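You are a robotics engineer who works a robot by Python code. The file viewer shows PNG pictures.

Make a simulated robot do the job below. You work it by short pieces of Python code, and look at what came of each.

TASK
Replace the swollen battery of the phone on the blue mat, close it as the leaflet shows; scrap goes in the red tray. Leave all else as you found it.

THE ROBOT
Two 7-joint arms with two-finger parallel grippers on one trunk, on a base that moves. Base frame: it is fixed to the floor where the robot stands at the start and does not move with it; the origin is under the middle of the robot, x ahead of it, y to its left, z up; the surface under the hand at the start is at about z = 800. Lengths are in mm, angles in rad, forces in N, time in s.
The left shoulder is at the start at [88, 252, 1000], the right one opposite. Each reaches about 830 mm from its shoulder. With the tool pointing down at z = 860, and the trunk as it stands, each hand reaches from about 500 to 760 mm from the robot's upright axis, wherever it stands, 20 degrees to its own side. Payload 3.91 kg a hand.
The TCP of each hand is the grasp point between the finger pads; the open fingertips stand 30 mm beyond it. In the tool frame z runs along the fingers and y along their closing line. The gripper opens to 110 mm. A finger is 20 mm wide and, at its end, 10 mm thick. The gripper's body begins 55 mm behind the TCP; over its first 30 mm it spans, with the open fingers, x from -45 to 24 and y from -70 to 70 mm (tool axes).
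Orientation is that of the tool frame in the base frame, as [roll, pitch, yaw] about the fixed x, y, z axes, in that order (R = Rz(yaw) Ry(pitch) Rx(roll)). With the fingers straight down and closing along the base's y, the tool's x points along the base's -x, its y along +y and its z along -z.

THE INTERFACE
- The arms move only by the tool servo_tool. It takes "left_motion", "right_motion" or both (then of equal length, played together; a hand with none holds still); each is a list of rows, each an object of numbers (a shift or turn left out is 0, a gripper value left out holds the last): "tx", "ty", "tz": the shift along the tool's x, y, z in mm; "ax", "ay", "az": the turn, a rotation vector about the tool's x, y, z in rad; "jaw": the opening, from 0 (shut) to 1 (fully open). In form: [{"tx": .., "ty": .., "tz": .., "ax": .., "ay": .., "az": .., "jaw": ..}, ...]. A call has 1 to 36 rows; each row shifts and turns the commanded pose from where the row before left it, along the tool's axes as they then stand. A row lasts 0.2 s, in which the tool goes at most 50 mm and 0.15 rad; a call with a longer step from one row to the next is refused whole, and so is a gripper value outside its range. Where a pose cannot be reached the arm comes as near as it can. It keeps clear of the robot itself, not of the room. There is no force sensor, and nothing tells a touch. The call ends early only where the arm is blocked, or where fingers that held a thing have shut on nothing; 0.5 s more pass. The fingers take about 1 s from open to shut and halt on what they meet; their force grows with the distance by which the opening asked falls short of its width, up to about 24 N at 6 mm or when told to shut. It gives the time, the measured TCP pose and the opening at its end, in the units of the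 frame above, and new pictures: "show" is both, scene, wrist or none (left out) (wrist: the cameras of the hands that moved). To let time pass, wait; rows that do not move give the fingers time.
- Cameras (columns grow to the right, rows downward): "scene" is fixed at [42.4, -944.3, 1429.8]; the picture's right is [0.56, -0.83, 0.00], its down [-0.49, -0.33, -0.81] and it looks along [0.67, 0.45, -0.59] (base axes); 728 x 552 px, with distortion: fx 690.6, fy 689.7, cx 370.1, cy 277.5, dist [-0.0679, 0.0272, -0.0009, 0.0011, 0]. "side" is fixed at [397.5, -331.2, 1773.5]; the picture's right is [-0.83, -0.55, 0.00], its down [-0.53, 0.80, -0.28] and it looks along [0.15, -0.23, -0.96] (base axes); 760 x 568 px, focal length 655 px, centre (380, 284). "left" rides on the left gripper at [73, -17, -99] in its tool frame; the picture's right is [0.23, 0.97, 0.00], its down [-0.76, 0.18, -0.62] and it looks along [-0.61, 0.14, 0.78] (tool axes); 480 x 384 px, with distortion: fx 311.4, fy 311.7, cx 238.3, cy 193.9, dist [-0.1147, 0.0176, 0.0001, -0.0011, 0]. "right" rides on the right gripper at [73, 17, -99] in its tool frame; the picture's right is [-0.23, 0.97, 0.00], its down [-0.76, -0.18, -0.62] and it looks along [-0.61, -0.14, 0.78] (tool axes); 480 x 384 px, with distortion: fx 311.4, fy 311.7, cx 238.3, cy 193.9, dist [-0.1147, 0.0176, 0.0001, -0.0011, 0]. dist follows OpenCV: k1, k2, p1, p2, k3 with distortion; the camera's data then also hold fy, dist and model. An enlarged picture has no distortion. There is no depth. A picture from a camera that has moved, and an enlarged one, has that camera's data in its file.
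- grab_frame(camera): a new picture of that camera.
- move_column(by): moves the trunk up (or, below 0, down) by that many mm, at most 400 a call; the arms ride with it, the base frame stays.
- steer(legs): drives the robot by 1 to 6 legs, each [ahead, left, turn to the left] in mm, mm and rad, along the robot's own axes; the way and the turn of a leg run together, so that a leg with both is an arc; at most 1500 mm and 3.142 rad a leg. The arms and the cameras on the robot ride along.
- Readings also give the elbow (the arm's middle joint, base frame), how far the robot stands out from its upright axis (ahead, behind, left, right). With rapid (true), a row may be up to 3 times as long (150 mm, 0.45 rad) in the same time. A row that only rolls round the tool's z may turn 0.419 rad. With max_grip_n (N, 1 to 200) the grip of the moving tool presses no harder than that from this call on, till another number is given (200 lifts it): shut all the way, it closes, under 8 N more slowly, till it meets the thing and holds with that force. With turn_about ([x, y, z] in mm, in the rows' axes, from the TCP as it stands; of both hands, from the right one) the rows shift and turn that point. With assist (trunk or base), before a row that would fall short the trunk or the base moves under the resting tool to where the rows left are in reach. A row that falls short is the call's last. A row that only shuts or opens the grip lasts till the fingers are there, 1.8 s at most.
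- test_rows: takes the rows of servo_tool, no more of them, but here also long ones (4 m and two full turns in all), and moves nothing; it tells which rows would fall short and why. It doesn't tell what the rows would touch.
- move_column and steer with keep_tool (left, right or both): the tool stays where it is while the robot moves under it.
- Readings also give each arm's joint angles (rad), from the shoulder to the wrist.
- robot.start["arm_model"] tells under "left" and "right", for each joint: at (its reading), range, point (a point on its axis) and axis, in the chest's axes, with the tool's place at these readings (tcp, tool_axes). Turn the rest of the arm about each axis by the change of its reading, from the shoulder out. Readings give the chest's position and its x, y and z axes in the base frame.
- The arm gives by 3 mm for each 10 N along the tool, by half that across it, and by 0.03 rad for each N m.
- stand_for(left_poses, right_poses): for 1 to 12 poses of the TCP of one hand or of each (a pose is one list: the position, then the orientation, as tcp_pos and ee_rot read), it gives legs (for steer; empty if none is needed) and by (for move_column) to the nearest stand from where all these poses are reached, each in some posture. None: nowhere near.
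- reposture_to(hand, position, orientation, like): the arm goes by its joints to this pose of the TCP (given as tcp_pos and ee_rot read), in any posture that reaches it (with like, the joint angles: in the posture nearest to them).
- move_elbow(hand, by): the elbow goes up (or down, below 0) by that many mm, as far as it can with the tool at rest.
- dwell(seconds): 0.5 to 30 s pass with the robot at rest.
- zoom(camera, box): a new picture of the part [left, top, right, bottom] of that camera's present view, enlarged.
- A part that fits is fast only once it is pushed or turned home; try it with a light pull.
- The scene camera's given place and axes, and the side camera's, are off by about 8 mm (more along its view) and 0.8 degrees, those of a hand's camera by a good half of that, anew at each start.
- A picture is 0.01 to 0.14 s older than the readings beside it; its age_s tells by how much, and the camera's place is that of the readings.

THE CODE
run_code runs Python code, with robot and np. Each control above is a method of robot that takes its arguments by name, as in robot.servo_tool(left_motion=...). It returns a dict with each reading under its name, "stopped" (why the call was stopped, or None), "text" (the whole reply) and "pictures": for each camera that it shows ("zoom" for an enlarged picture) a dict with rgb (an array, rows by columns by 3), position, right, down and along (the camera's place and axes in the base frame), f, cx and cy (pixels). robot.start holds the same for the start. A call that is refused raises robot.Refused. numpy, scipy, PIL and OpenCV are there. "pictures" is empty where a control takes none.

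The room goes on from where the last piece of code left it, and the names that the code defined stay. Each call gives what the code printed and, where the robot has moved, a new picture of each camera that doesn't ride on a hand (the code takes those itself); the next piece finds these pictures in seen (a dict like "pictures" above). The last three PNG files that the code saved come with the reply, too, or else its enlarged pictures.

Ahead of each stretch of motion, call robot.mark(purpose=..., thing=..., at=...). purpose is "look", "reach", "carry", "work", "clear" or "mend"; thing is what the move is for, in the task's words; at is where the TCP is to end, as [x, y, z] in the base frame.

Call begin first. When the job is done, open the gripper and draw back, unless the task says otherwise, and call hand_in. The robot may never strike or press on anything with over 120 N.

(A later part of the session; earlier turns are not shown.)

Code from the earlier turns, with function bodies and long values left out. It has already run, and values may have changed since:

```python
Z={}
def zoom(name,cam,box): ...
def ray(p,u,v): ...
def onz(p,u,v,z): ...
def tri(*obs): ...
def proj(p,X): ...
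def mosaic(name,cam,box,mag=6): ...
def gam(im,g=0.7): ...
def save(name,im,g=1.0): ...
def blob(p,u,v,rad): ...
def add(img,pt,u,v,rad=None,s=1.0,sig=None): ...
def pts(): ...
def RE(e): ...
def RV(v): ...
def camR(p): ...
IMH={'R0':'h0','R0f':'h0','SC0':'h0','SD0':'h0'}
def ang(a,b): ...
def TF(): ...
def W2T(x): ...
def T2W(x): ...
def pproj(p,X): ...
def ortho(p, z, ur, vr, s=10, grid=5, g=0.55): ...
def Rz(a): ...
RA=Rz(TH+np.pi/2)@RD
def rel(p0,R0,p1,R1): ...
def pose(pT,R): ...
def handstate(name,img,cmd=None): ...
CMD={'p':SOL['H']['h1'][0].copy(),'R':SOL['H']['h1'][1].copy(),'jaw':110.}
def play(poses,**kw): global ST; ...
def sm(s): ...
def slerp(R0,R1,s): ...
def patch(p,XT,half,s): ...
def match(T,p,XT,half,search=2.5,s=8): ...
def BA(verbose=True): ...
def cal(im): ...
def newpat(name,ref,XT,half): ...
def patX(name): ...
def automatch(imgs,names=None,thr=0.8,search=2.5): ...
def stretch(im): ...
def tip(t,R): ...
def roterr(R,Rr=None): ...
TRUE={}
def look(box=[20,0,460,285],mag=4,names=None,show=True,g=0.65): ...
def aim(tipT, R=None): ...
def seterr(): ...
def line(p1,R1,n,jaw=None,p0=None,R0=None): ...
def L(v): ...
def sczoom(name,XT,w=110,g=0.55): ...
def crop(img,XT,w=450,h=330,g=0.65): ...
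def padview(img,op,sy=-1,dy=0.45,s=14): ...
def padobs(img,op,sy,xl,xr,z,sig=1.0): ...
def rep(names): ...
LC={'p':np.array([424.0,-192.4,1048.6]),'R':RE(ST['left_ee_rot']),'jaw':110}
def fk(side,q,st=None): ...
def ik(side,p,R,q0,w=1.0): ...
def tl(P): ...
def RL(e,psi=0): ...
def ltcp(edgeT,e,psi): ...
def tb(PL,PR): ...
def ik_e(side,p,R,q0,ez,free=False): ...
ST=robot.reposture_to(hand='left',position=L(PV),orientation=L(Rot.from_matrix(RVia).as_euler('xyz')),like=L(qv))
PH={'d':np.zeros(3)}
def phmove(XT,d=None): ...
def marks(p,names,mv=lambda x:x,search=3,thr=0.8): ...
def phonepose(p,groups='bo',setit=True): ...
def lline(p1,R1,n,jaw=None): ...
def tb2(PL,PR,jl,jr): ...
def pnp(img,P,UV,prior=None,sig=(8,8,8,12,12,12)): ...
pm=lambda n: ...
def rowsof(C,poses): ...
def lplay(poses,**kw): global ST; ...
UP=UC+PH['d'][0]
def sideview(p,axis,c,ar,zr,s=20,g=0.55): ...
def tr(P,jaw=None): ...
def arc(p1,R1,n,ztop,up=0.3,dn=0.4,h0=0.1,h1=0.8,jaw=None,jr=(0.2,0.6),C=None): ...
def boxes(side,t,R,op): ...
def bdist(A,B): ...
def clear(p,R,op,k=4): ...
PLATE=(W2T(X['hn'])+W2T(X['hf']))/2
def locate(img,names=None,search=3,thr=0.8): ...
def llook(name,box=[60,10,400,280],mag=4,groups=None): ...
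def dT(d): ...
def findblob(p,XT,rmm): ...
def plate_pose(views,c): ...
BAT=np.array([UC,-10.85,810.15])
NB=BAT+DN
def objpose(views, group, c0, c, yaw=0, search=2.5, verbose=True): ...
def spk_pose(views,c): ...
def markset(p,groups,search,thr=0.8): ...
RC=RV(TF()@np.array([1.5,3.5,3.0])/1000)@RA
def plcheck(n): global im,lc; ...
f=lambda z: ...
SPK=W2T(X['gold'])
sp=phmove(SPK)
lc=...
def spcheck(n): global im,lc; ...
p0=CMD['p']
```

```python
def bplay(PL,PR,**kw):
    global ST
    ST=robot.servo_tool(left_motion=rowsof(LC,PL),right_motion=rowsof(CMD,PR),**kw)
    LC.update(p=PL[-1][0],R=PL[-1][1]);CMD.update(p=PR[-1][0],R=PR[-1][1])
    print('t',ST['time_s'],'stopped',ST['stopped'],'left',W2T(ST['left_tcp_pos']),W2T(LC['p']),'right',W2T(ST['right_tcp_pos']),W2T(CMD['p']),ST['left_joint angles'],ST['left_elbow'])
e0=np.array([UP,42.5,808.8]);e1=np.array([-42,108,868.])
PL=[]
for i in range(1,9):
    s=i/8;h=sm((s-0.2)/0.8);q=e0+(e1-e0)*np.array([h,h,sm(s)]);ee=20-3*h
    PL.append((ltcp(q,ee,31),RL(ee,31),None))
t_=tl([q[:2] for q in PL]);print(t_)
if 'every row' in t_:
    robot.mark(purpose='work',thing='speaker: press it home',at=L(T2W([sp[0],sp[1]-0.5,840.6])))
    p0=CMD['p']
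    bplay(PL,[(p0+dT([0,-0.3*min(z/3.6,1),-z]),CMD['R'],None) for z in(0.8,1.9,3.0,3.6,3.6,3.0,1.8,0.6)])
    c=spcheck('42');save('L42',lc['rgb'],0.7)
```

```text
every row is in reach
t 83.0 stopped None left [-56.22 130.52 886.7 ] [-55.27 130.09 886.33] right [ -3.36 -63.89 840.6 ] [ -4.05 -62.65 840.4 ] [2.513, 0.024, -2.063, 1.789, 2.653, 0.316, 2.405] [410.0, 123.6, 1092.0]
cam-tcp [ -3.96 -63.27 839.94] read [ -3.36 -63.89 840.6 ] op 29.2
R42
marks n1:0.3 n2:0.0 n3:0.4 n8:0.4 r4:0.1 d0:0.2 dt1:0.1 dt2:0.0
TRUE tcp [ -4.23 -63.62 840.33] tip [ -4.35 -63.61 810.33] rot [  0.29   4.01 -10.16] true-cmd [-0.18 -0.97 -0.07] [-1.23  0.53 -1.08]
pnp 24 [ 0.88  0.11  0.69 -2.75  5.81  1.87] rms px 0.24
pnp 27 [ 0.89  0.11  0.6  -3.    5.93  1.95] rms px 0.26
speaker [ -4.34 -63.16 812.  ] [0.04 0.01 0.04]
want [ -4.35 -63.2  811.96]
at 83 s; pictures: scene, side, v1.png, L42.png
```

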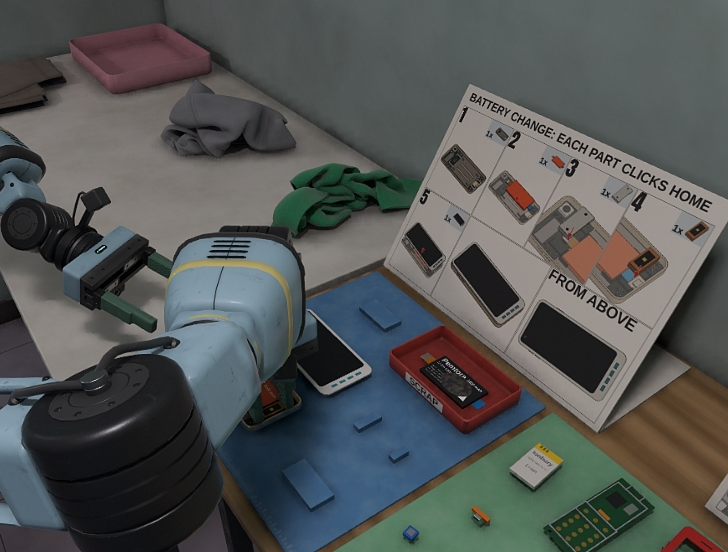

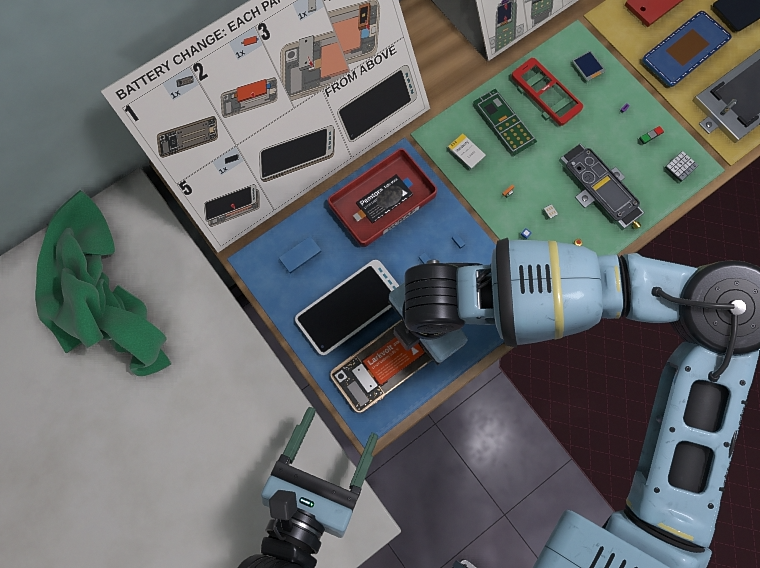

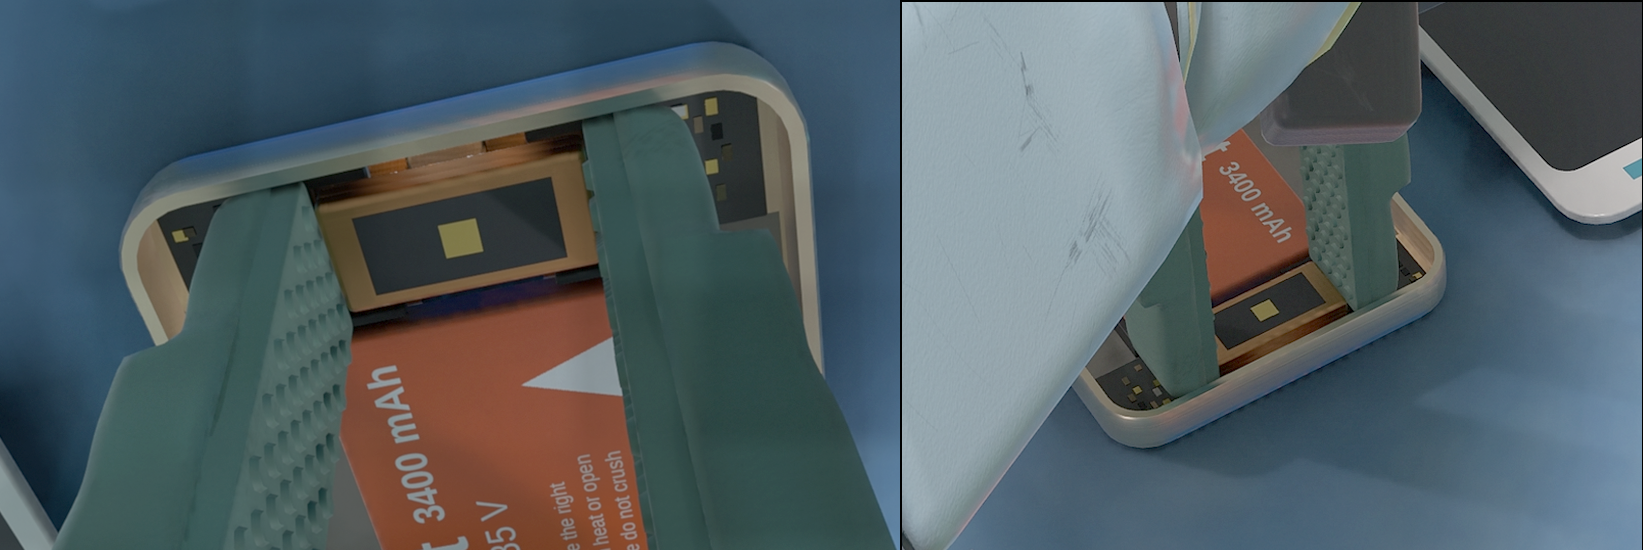

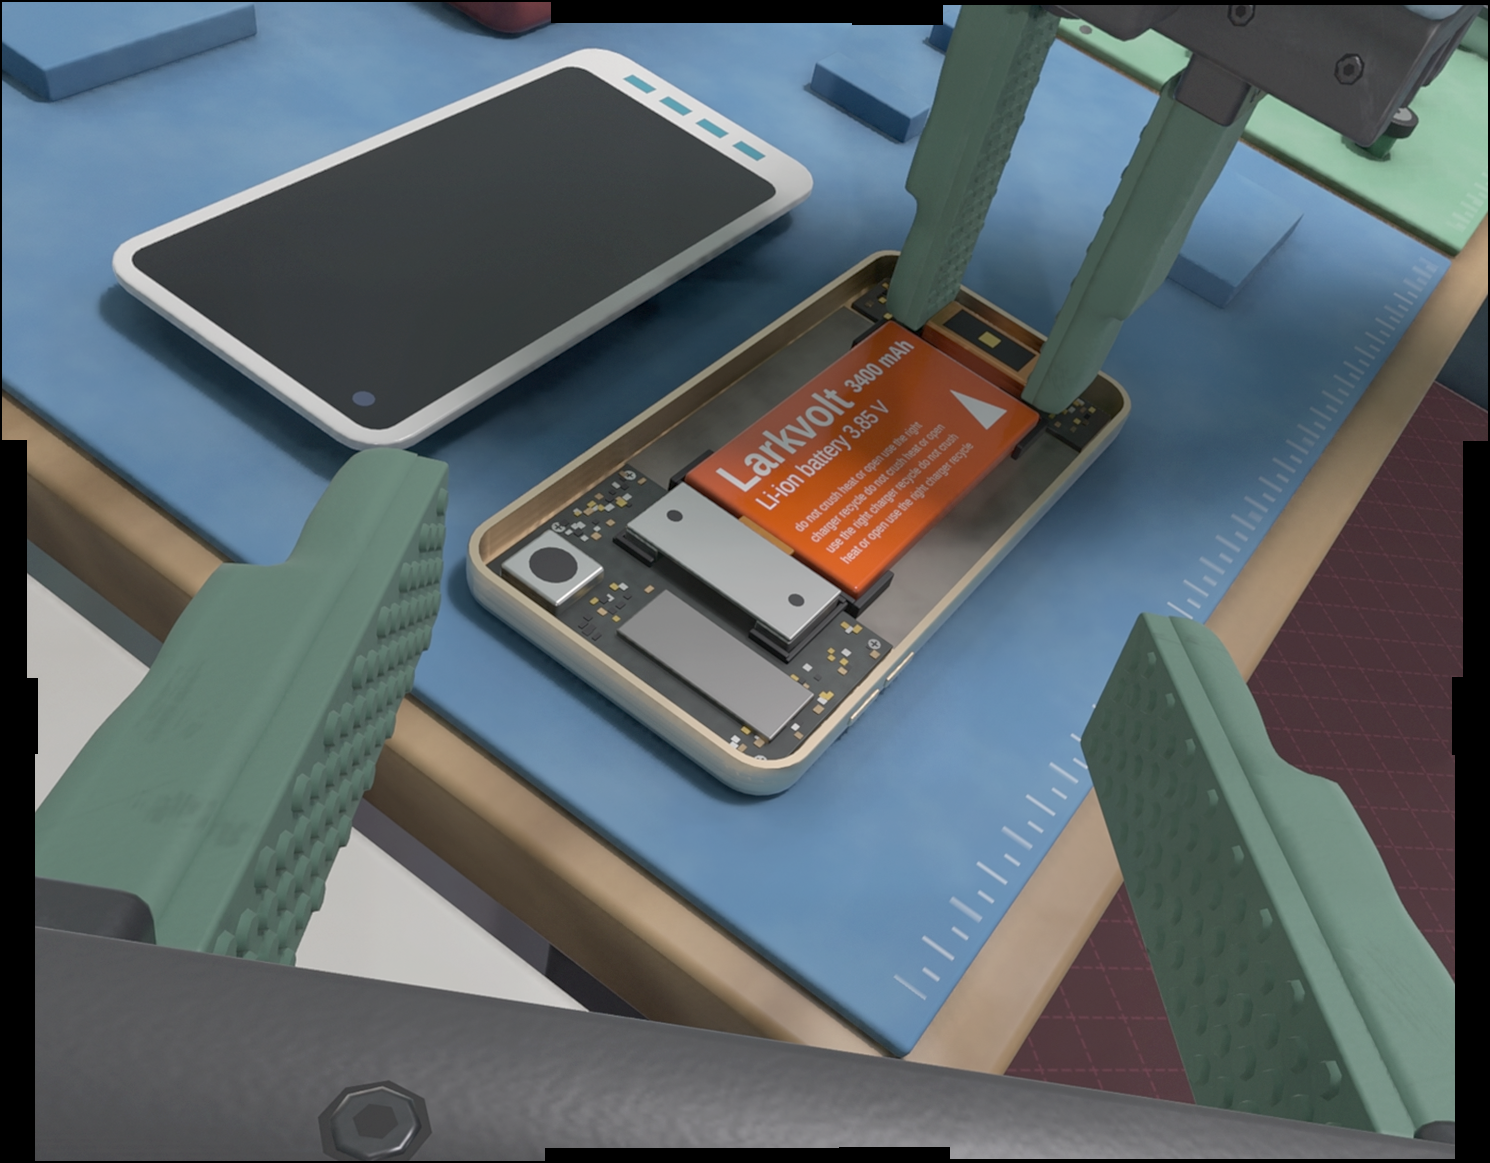

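```python
robot.mark(purpose='work',thing='speaker: light pull to check it',at=L(T2W([sp[0],sp[1]-0.5,842.5])))
pdown=CMD['p'].copy()
play(line(CMD['p']+dT([0,0,3.0]),CMD['R'],3))
im=look(show=False,names='rd');lc=llook('L43',groups='rd');a=sczoom('SC43',[0,-60,815])
c=spk_pose([cal(im),lc,cal('SC43')],W2T(tip(TRUE['p'],TRUE['R']))+[0,0.4,1.6])
x=objpose([cal(im),lc],'n',NB,phmove(BAT)+[0,0,1],PH['d'][2])
print('speaker in the phone',(c-x[:3])@RV(x[3:]/1000),'at first',SPK-BAT)
save('v1',np.hstack([gam(Z['SC42']['rgb'],0.55)[:550],a[:550]]))
```

```text
t 84.3 rows 3 stopped None cmd [ -4.05 -62.65 843.4 ] read [ -3.84 -61.94 841.4 ] rot err mrad [ 0.51  1.09 -1.61] op 29.2
cam-tcp [ -4.17 -63.12 843.33] read [ -3.84 -61.94 841.4 ] op 29.2
R43
marks r4:0.1 d0:0.1 dt1:0.1 dt2:0.1
TRUE tcp [ -3.51 -62.72 842.49] tip [ -3.62 -62.68 812.49] rot [ 1.36  3.8  -9.89] true-cmd [ 0.54 -0.07 -0.91] [-0.16  0.31 -0.82]
pnp 9 [ 0.74  0.26  0.46 -3.67  5.22  3.31] rms px 0.25
pnp 10 [ 0.88  0.3   0.45 -3.85  5.73  3.25] rms px 0.21
speaker [ -3.62 -62.25 814.18] [0.05 0.02 0.03]
part [4, 9] centre [ -3.13 -10.19 811.56] rot mrad [-14.85   1.74  -9.27] rms 0.16
speaker in the phone [ -0.01 -52.09   1.85] at first [ -0.06 -52.04   1.81]
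at 84 s; pictures: scene, side, v1.png
```

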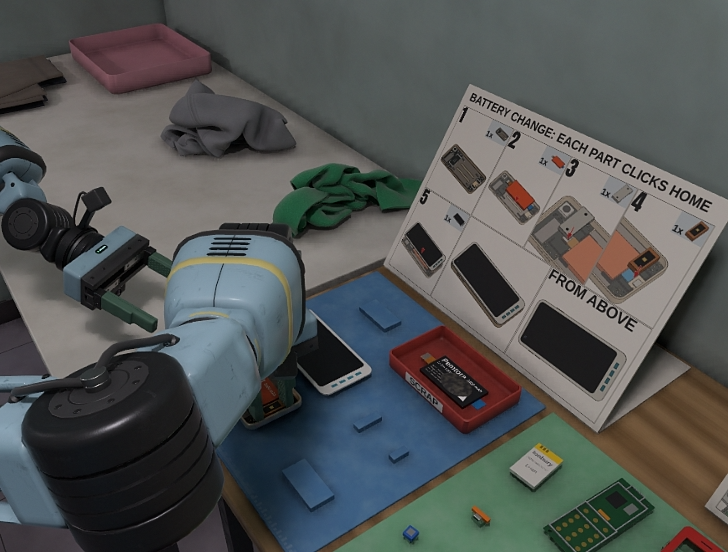

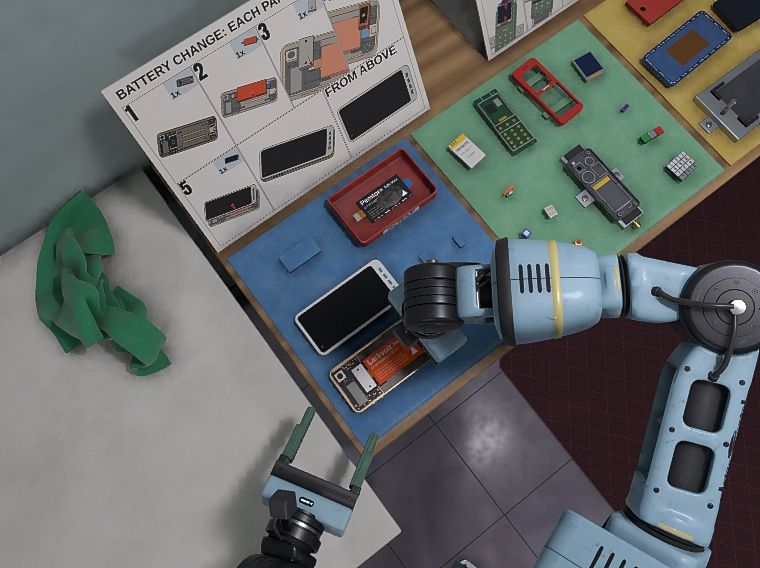

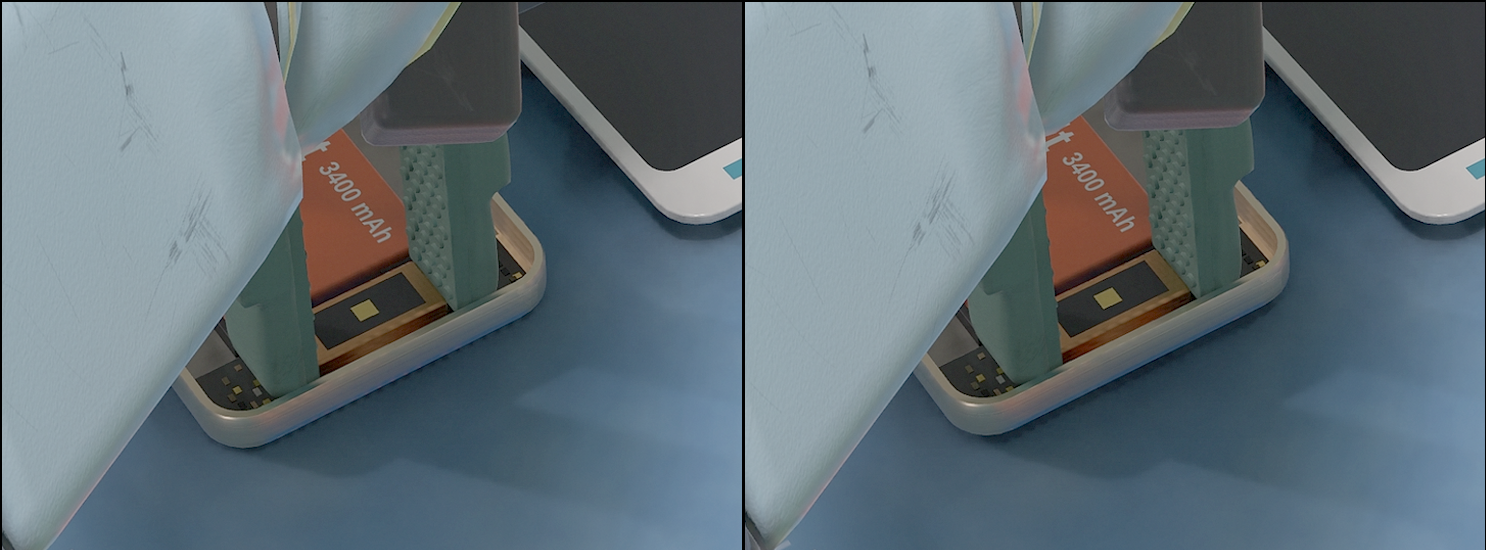

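```python
L42=Z['L42c'];SD1=cal('SD1');SC0=cal('SC0');R0=cal('R0');R2=cal('R2w')
def tile(p,z,uc,vc,h=7,s=24): return ortho(p,z,(uc-h,uc+h),(vc-h,vc+h),s=s,grid=2,g=0.7)
rows=[]
for p in(SD1,R0,SC0,L42):
    rows.append(np.hstack([tile(p,812.5,98,74),tile(p,812.5,98,-82),tile(p,812.5,58,-4),tile(p,812.5,134,-4)]))
save('v1',np.vstack(rows))
rows=[]
for p in(SD1,R0,SC0):
    rows.append(np.hstack([tile(p,812.3,-20,80),tile(p,812.3,-22,-74),tile(p,812.3,-40,0),tile(p,812.3,34,0)]))
save('v2',np.vstack(rows))
```

```text
at 84 s; pictures: v1.png, v2.png
```

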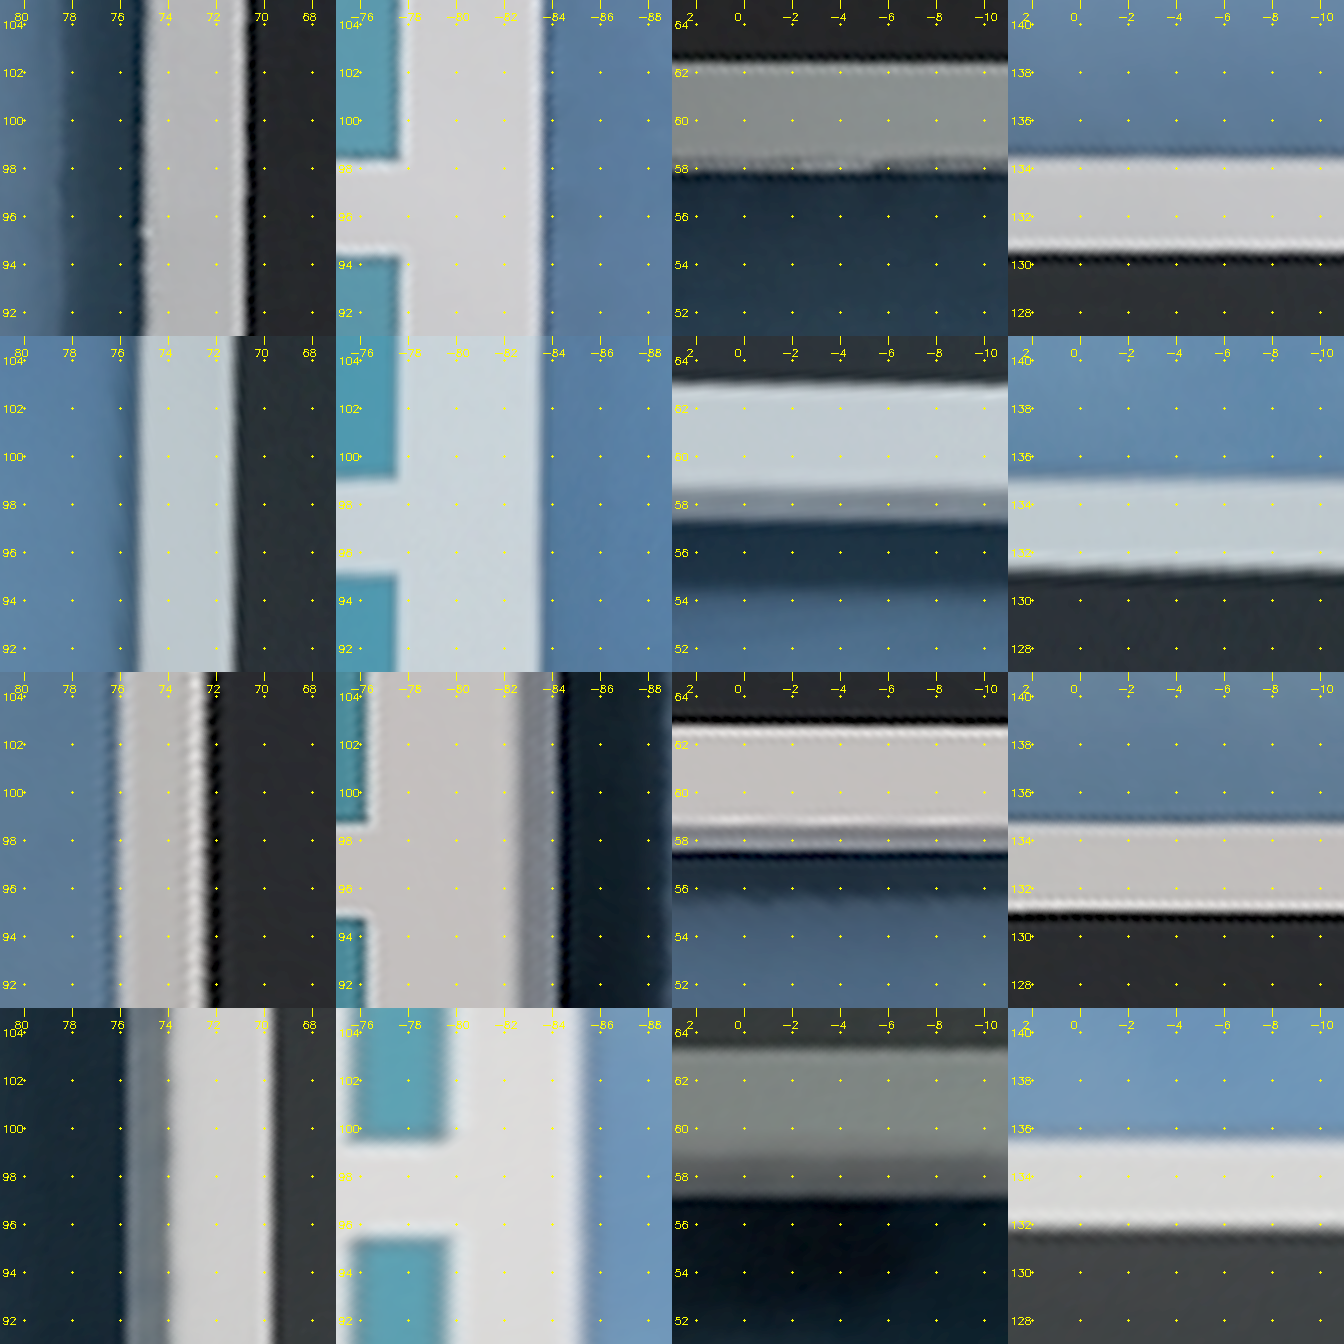

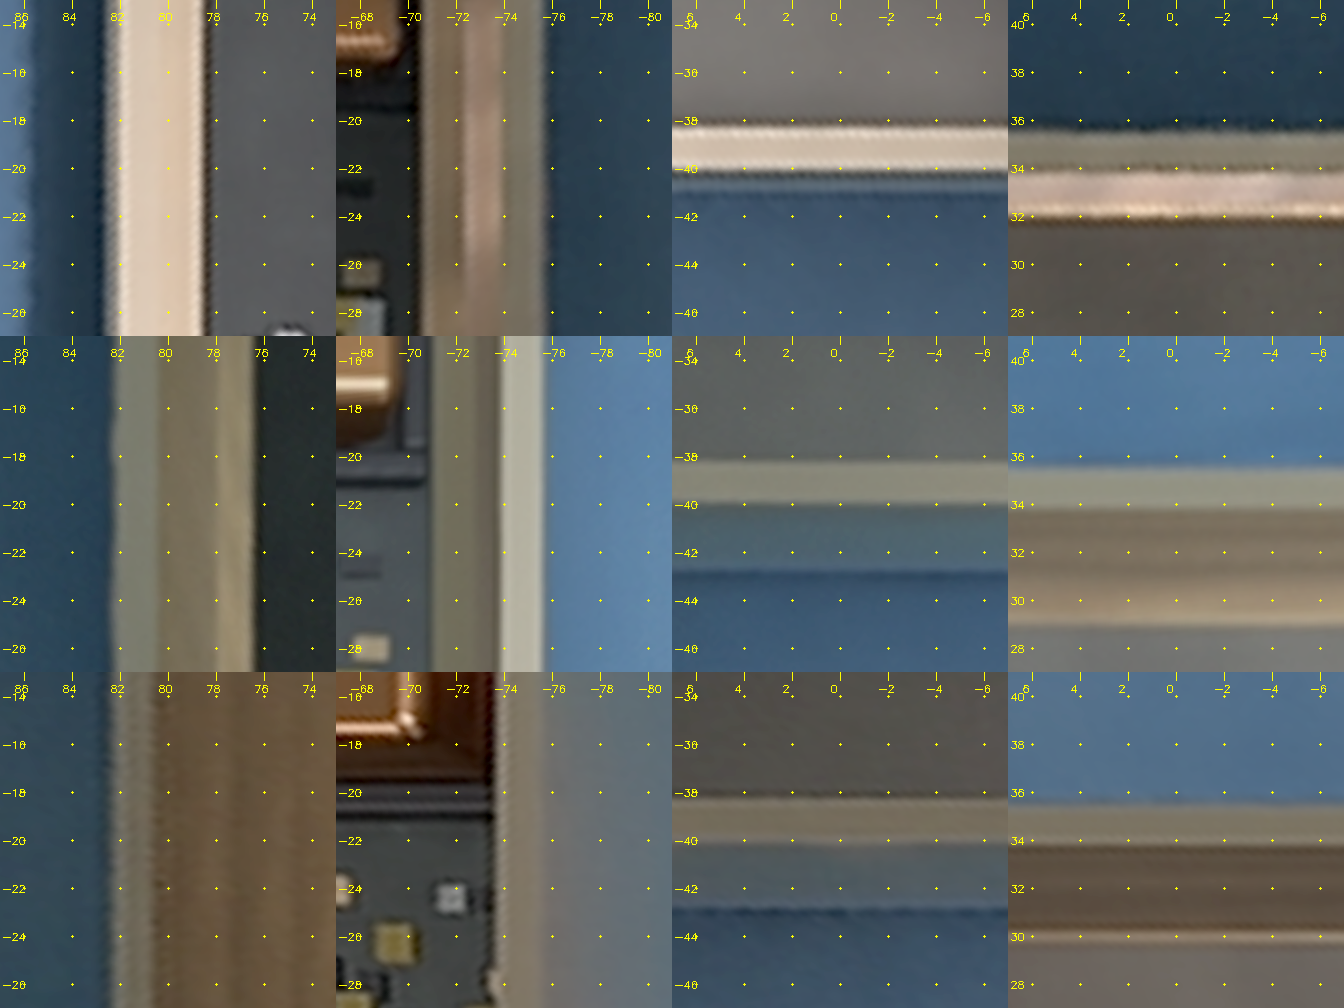

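```python
DSP=np.array([96.1,-4.25,813.88]);FRM=np.array([-2.2,3.29,814.9])
robot.mark(purpose='clear',thing='speaker in the phone',at=L(pdown+[0,0,18]))
p=pdown+dT([0,0,0.3])
play(line(p,CMD['R'],2)+[(p,CMD['R'],35)])
tg=T2W([DSP[0]+0.2,DSP[1]+0.1,843.0])
robot.mark(purpose='reach',thing='display',at=L(tg))
P=arc(tg,RC,14,862,up=0.3,dn=0.33,h0=0.15,h1=0.72,jaw=(35,85),jr=(0.17,0.55))
P=[(q[0]+dT([0,0.6*(i<5),0]),q[1],q[2]) for i,q in enumerate(P)]
play(P)
mosaic('SD44','side',[318,290,460,420],6);IMH['SD44']='h43';phonepose(cal('SD44'),'b')
im=look(show=False);lc=llook('L44',box=[60,10,400,220]);a=sczoom('SC44',DSP,w=150)
plate_pose([lc,cal('SD44')],phmove(PLATE));spk_pose([lc,cal('SD44')],phmove(SPK));print(phmove(PLATE),phmove(SPK))
save('v1',Z[im]['rgb'][:1100],0.7);save('L44',lc['rgb'],0.7);save('v2',a)
```

```text
t 85.3 rows 3 stopped None cmd [ -4.05 -62.65 840.7 ] read [ -4.74 -62.68 839.8 ] rot err mrad [ 2.5   0.07 -3.61] op 35.0
t 88.4 rows 14 stopped None cmd [ 96.3   -4.15 843.  ] read [ 96.21  -5.06 840.9 ] rot err mrad [ 5.49  0.11 -0.69] op 85.2
phone 12 du,dv [-1.49  0.64] yaw mrad -12.5 rms 0.02
cam-tcp [ 94.91  -5.37 842.24] read [ 96.21  -5.06 840.9 ] op 85.2
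R44
marks n1:0.4 n2:0.2 d1:0.1
TRUE tcp [ 95.94  -4.93 842.26] tip [ 95.82  -4.73 812.26] rot [6.79 4.14 4.54] true-cmd [-0.36 -0.78 -0.74] [5.29 0.65 1.53]
pnp 22 [ 0.82  0.27  0.49 -3.61  5.32  1.62] rms px 0.16
pnp 28 [ 0.81  0.28  0.46 -3.75  5.42  1.76] rms px 0.18
plate [ -3.26  43.46 811.72] yaw -16.6 tilt -0.0 len 30.06 [0.01 0.01]
speaker [ -4.73 -62.2  812.03] [0.01 0.01]
[ -3.23  43.46 811.68] [ -4.73 -62.24 811.96]
at 88 s; pictures: scene, side, v1.png, L44.png, v2.png
```

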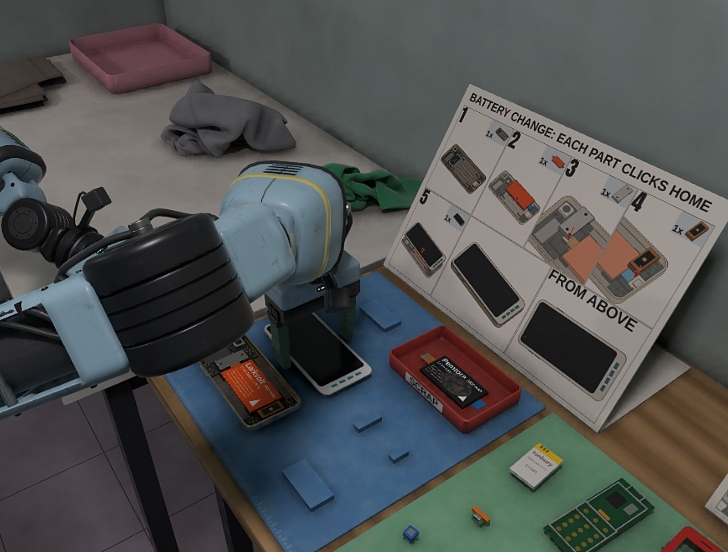

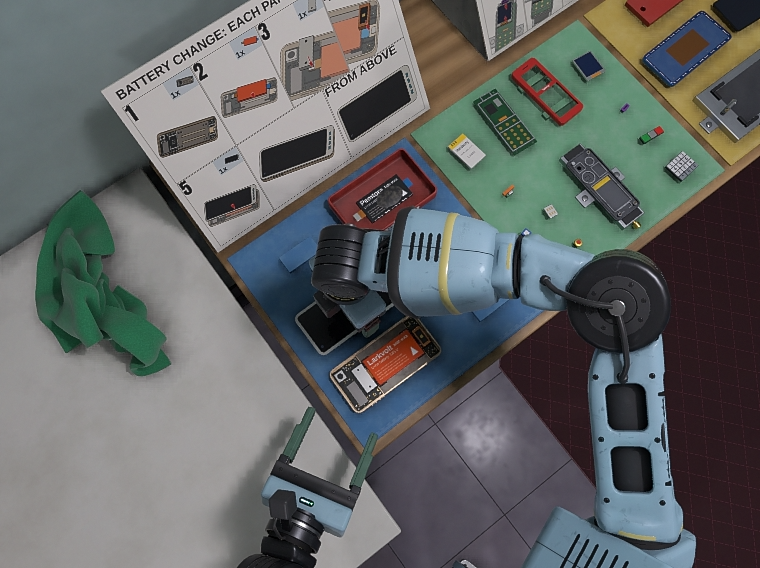

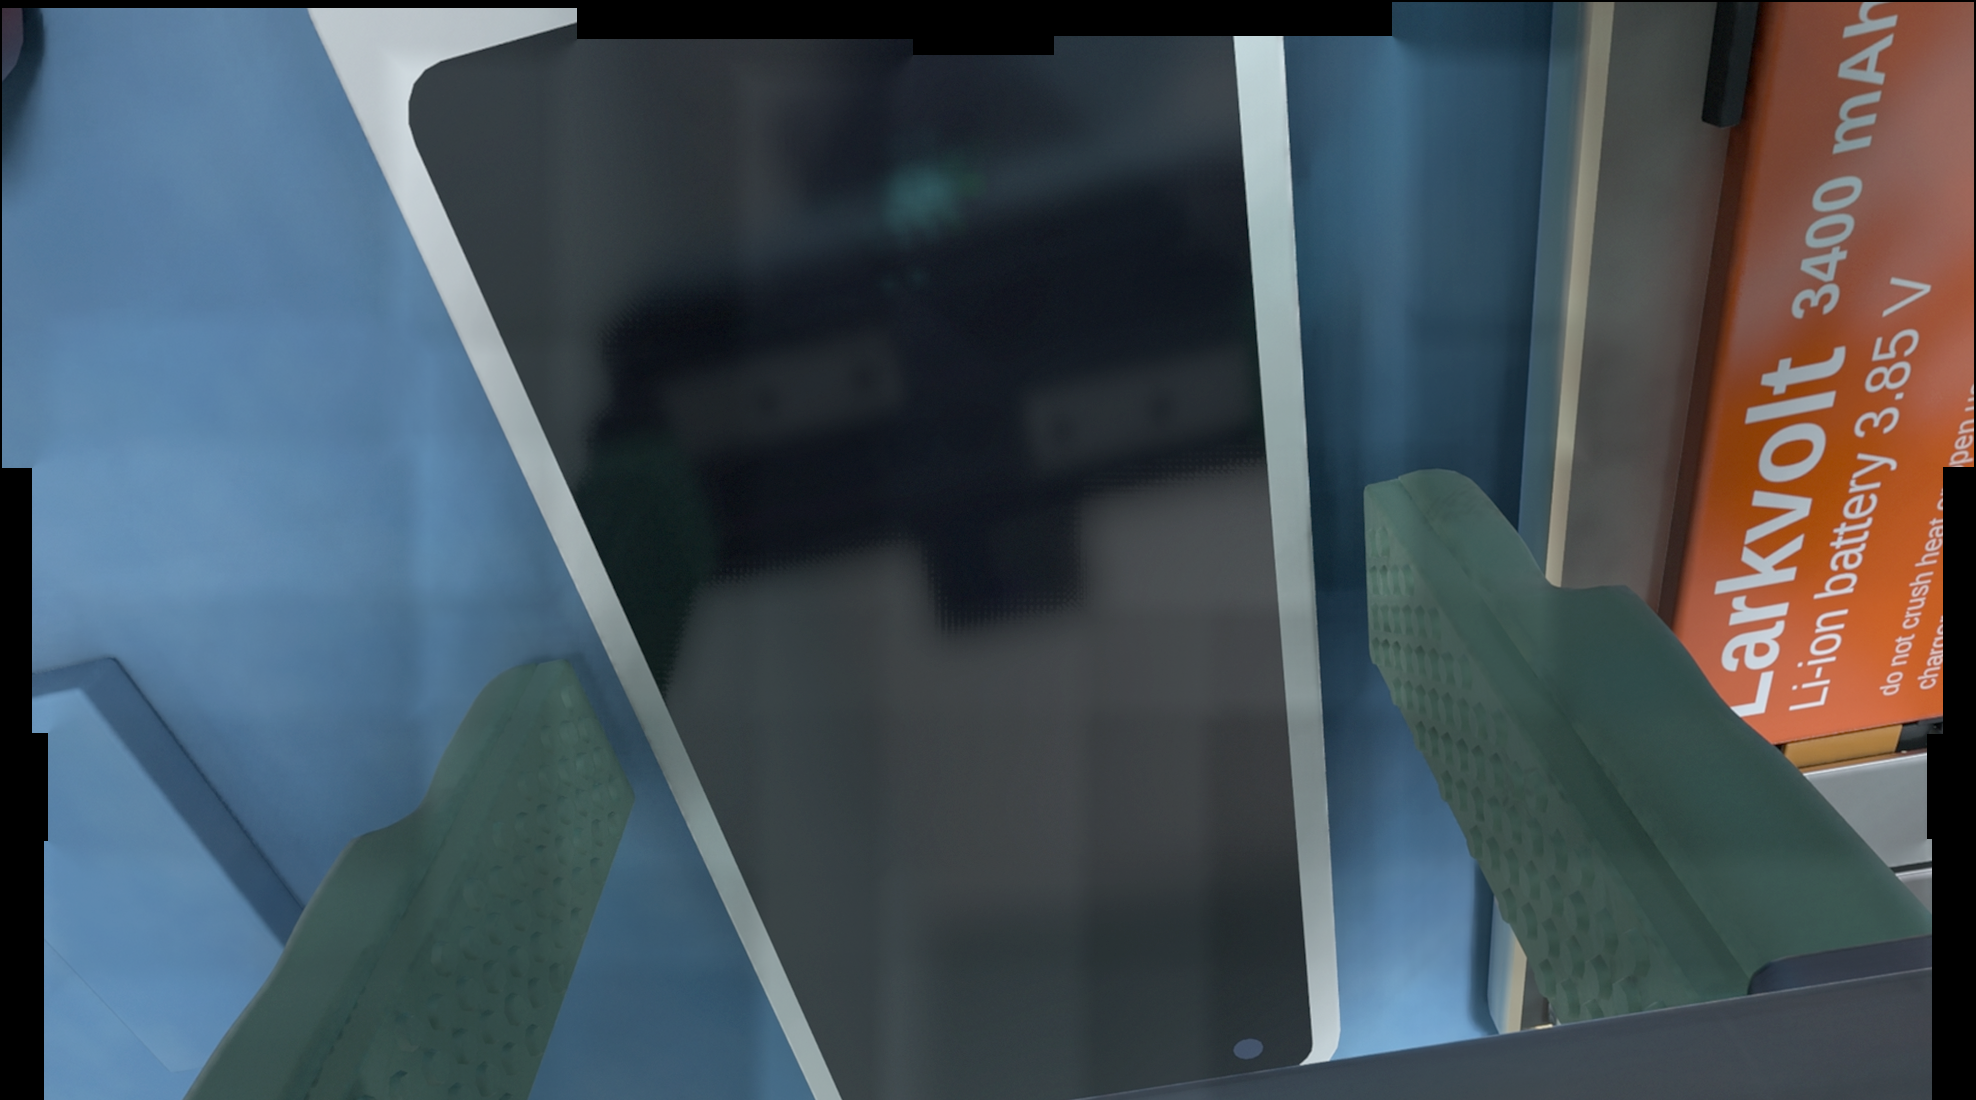

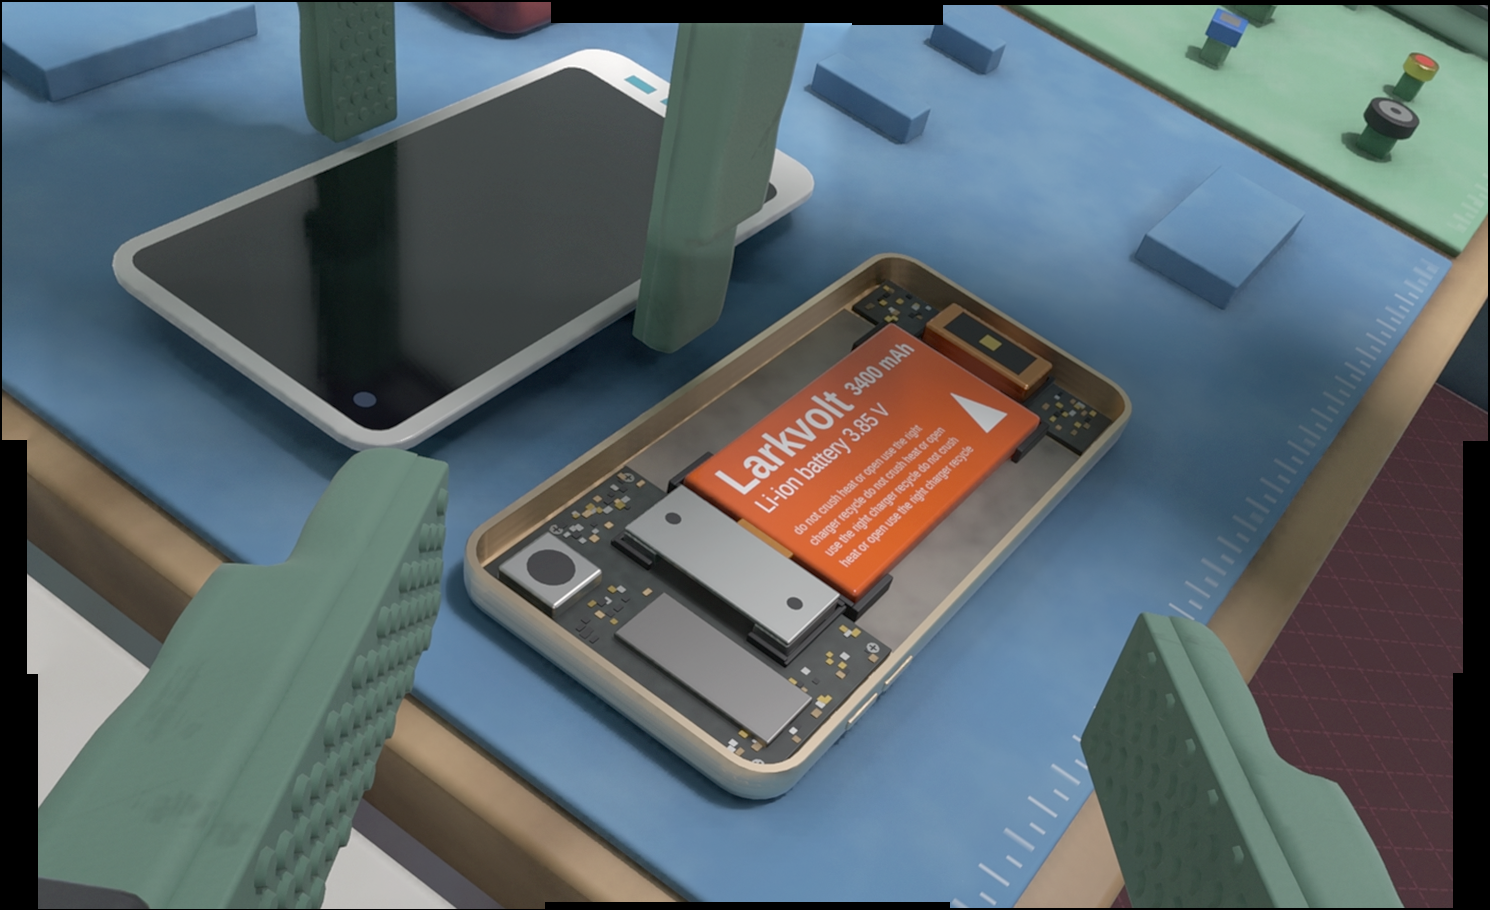

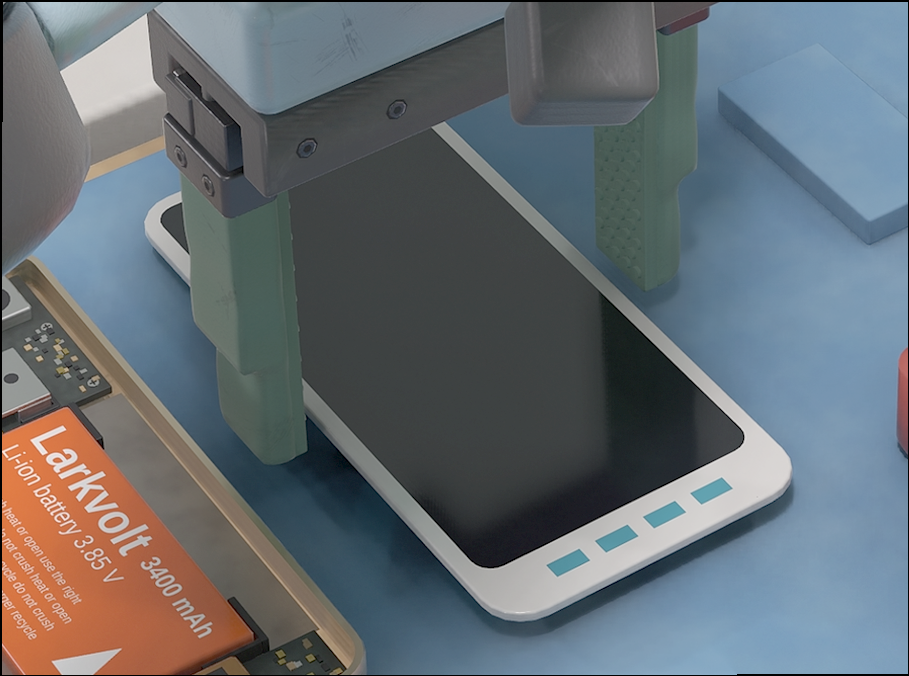

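```python
play([(CMD['p'],CMD['R'],0)],max_grip_n=18)
fr=phmove(FRM);RP=Rz(PH['d'][2]);print(fr)
GROUPS='r'
def dcheck(n,guess=None):
    global im,lc
    im=look(show=False)
    p=dict(mosaic('L'+n,'left',[60,10,400,280],4));pr=(Z['L44c']['position'],camR(Z['L44c']));p.update(position=pr[0],right=pr[1][:,0],down=pr[1][:,1],along=pr[1][:,2])
    M,P=markset(p,'r',1.5);lc=pnp('L'+n,P,[u for _,u in M],pr,(0.1,0.1,0.1,0.5,0.5,0.5)) if len(M) else p;Z['L'+n+'c']=lc
    a=sczoom('SC'+n,[0,-45,815],w=110);mosaic('SD'+n,'side',[318,300,445,420],6);IMH['SD'+n]=IMH[im]
    g=W2T(tip(TRUE['p'],TRUE['R']))+[0,0.5,1.6] if guess is None else guess
    x=objpose([lc,cal('SC'+n),cal('SD'+n)],'d',DSP,g,PH['d'][2],search=3);print('want',fr,PH['d'][2]*1000)
    save('v1',lc['rgb'][150:850,400:1200],0.7);save('v2',np.hstack([a[:550],gam(Z['SD'+n]['rgb'][-550:],0.7)]));return x
if ST['right_opening']>73:
    robot.mark(purpose='carry',thing='display, onto the phone frame',at=L(T2W([fr[0],fr[1]-0.5,843.3])))
    play(arc(T2W([fr[0]+0.4,fr[1]-0.4,848.8]),RP@RV(TF()@np.array([4.,3.5,2.])/1000)@RA,13,858,up=0.3,dn=0.3,h0=0.13,h1=0.85))
    x=dcheck('45')
```

```text
t 89.3 rows 1 stopped None cmd [ 96.3   -4.15 843.  ] read [ 96.37  -4.9  841.  ] rot err mrad [ 5.5  -0.89 -0.69] op 75.4
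[ -3.69   3.93 814.9 ]
t 92.2 rows 13 stopped None cmd [ -3.29   3.53 848.8 ] read [ -2.     5.34 848.5 ] rot err mrad [-6.01 -0.83 -3.17] op 75.4
cam-tcp [ -2.91   4.93 848.69] read [ -2.     5.34 848.5 ] op 75.4
R45
no marks
pnp 3 [ 0.02 -0.01  0.   -0.02 -0.1   0.05] rms px 0.36
part [6, 6, 2] centre [ -3.     4.66 819.99] rot mrad [ -6.65   4.29 -15.86] rms 0.84
want [ -3.69   3.93 814.9 ] -12.512284745921141
at 92 s; pictures: scene, side, v1.png, v2.png
```

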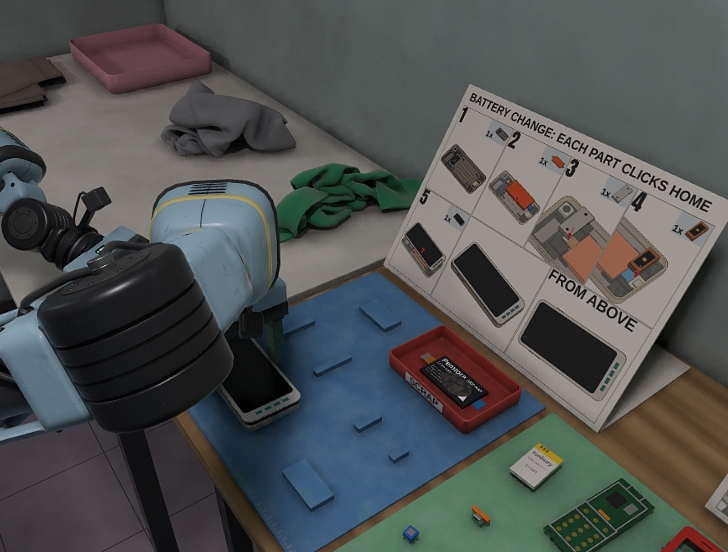

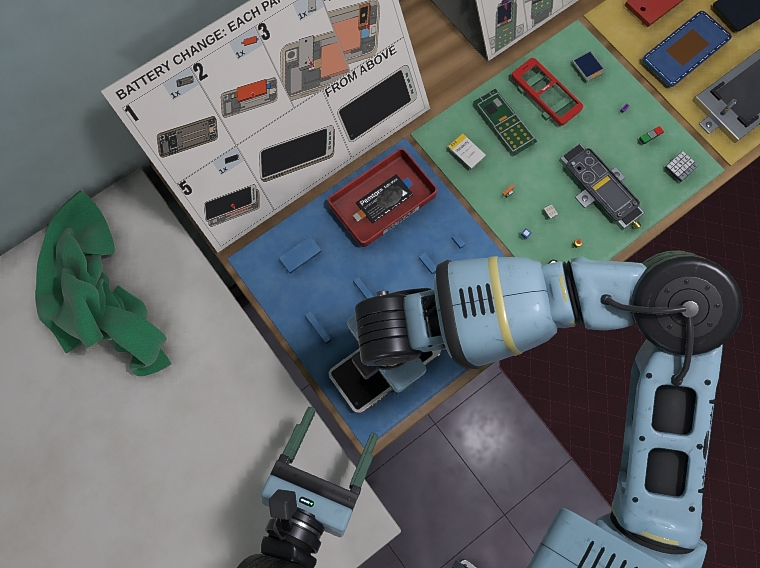

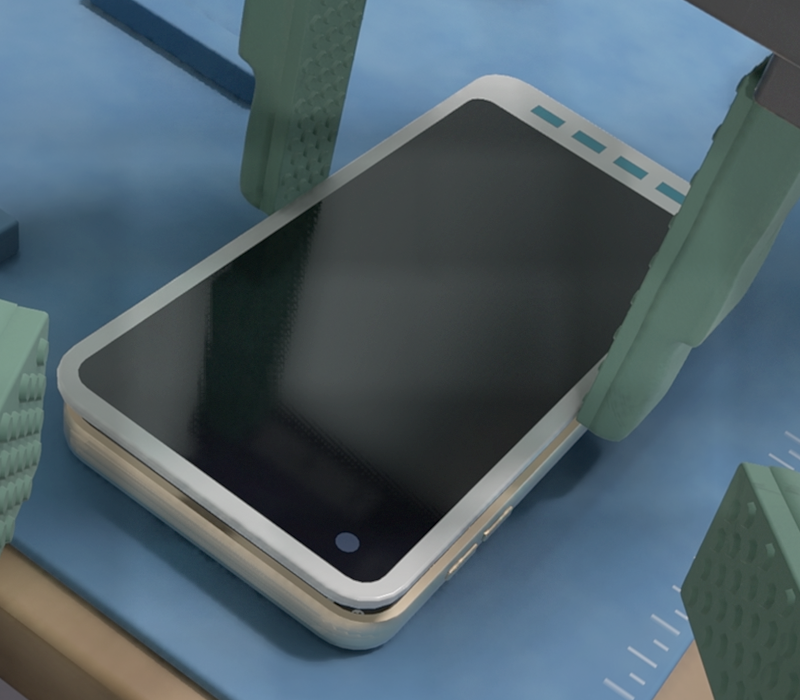

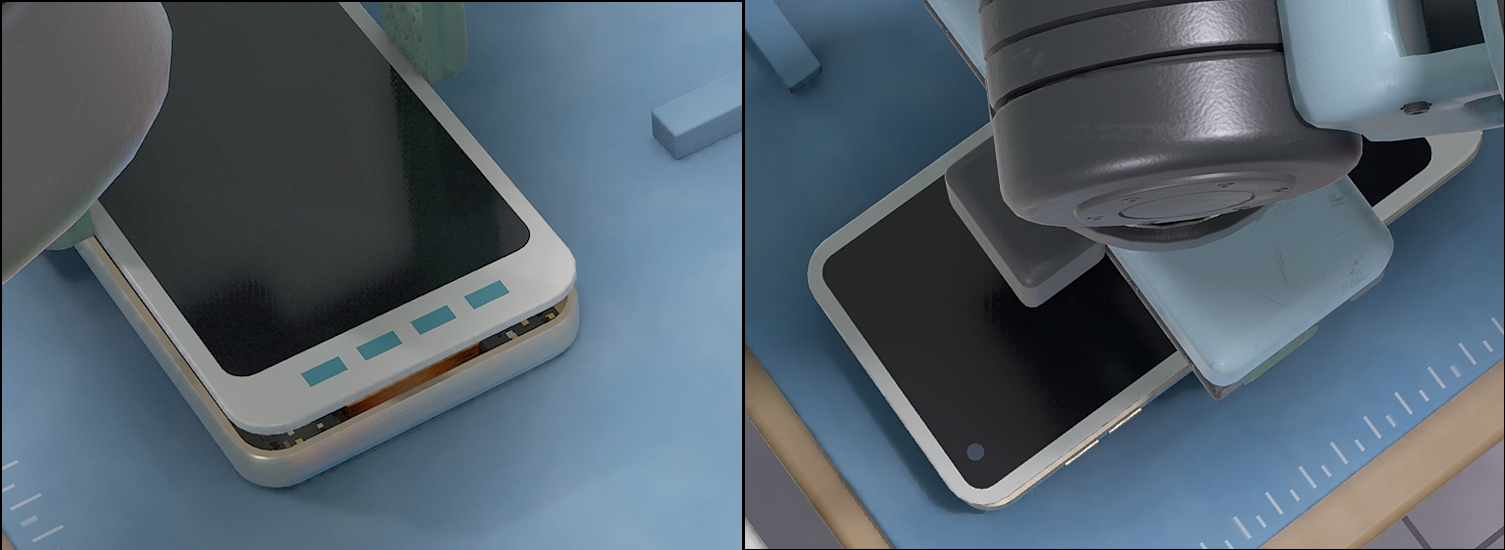

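```python
play(line(CMD['p']+dT([-0.5,-0.6,-2.8]),RV(TF()@np.array([4.,-3,2.5])/1000)@CMD['R'],3))
x=dcheck('46')
```

```text
t 93.0 rows 3 stopped None cmd [ -3.79   2.93 846.  ] read [ -4.76   5.95 846.2 ] rot err mrad [-0.07 -4.13 -4.72] op 75.4
cam-tcp [ -4.47   2.7  846.03] read [ -4.76   5.95 846.2 ] op 75.4
R46
no marks
pnp 3 [ 0.01 -0.01  0.   -0.01 -0.05 -0.02] rms px 0.36
part [5, 6, 2] centre [ -3.77   4.08 817.65] rot mrad [ -3.78   1.66 -12.7 ] rms 1.15
want [ -3.69   3.93 814.9 ] -12.512284745921141
at 93 s; pictures: scene, side, v1.png, v2.png
```

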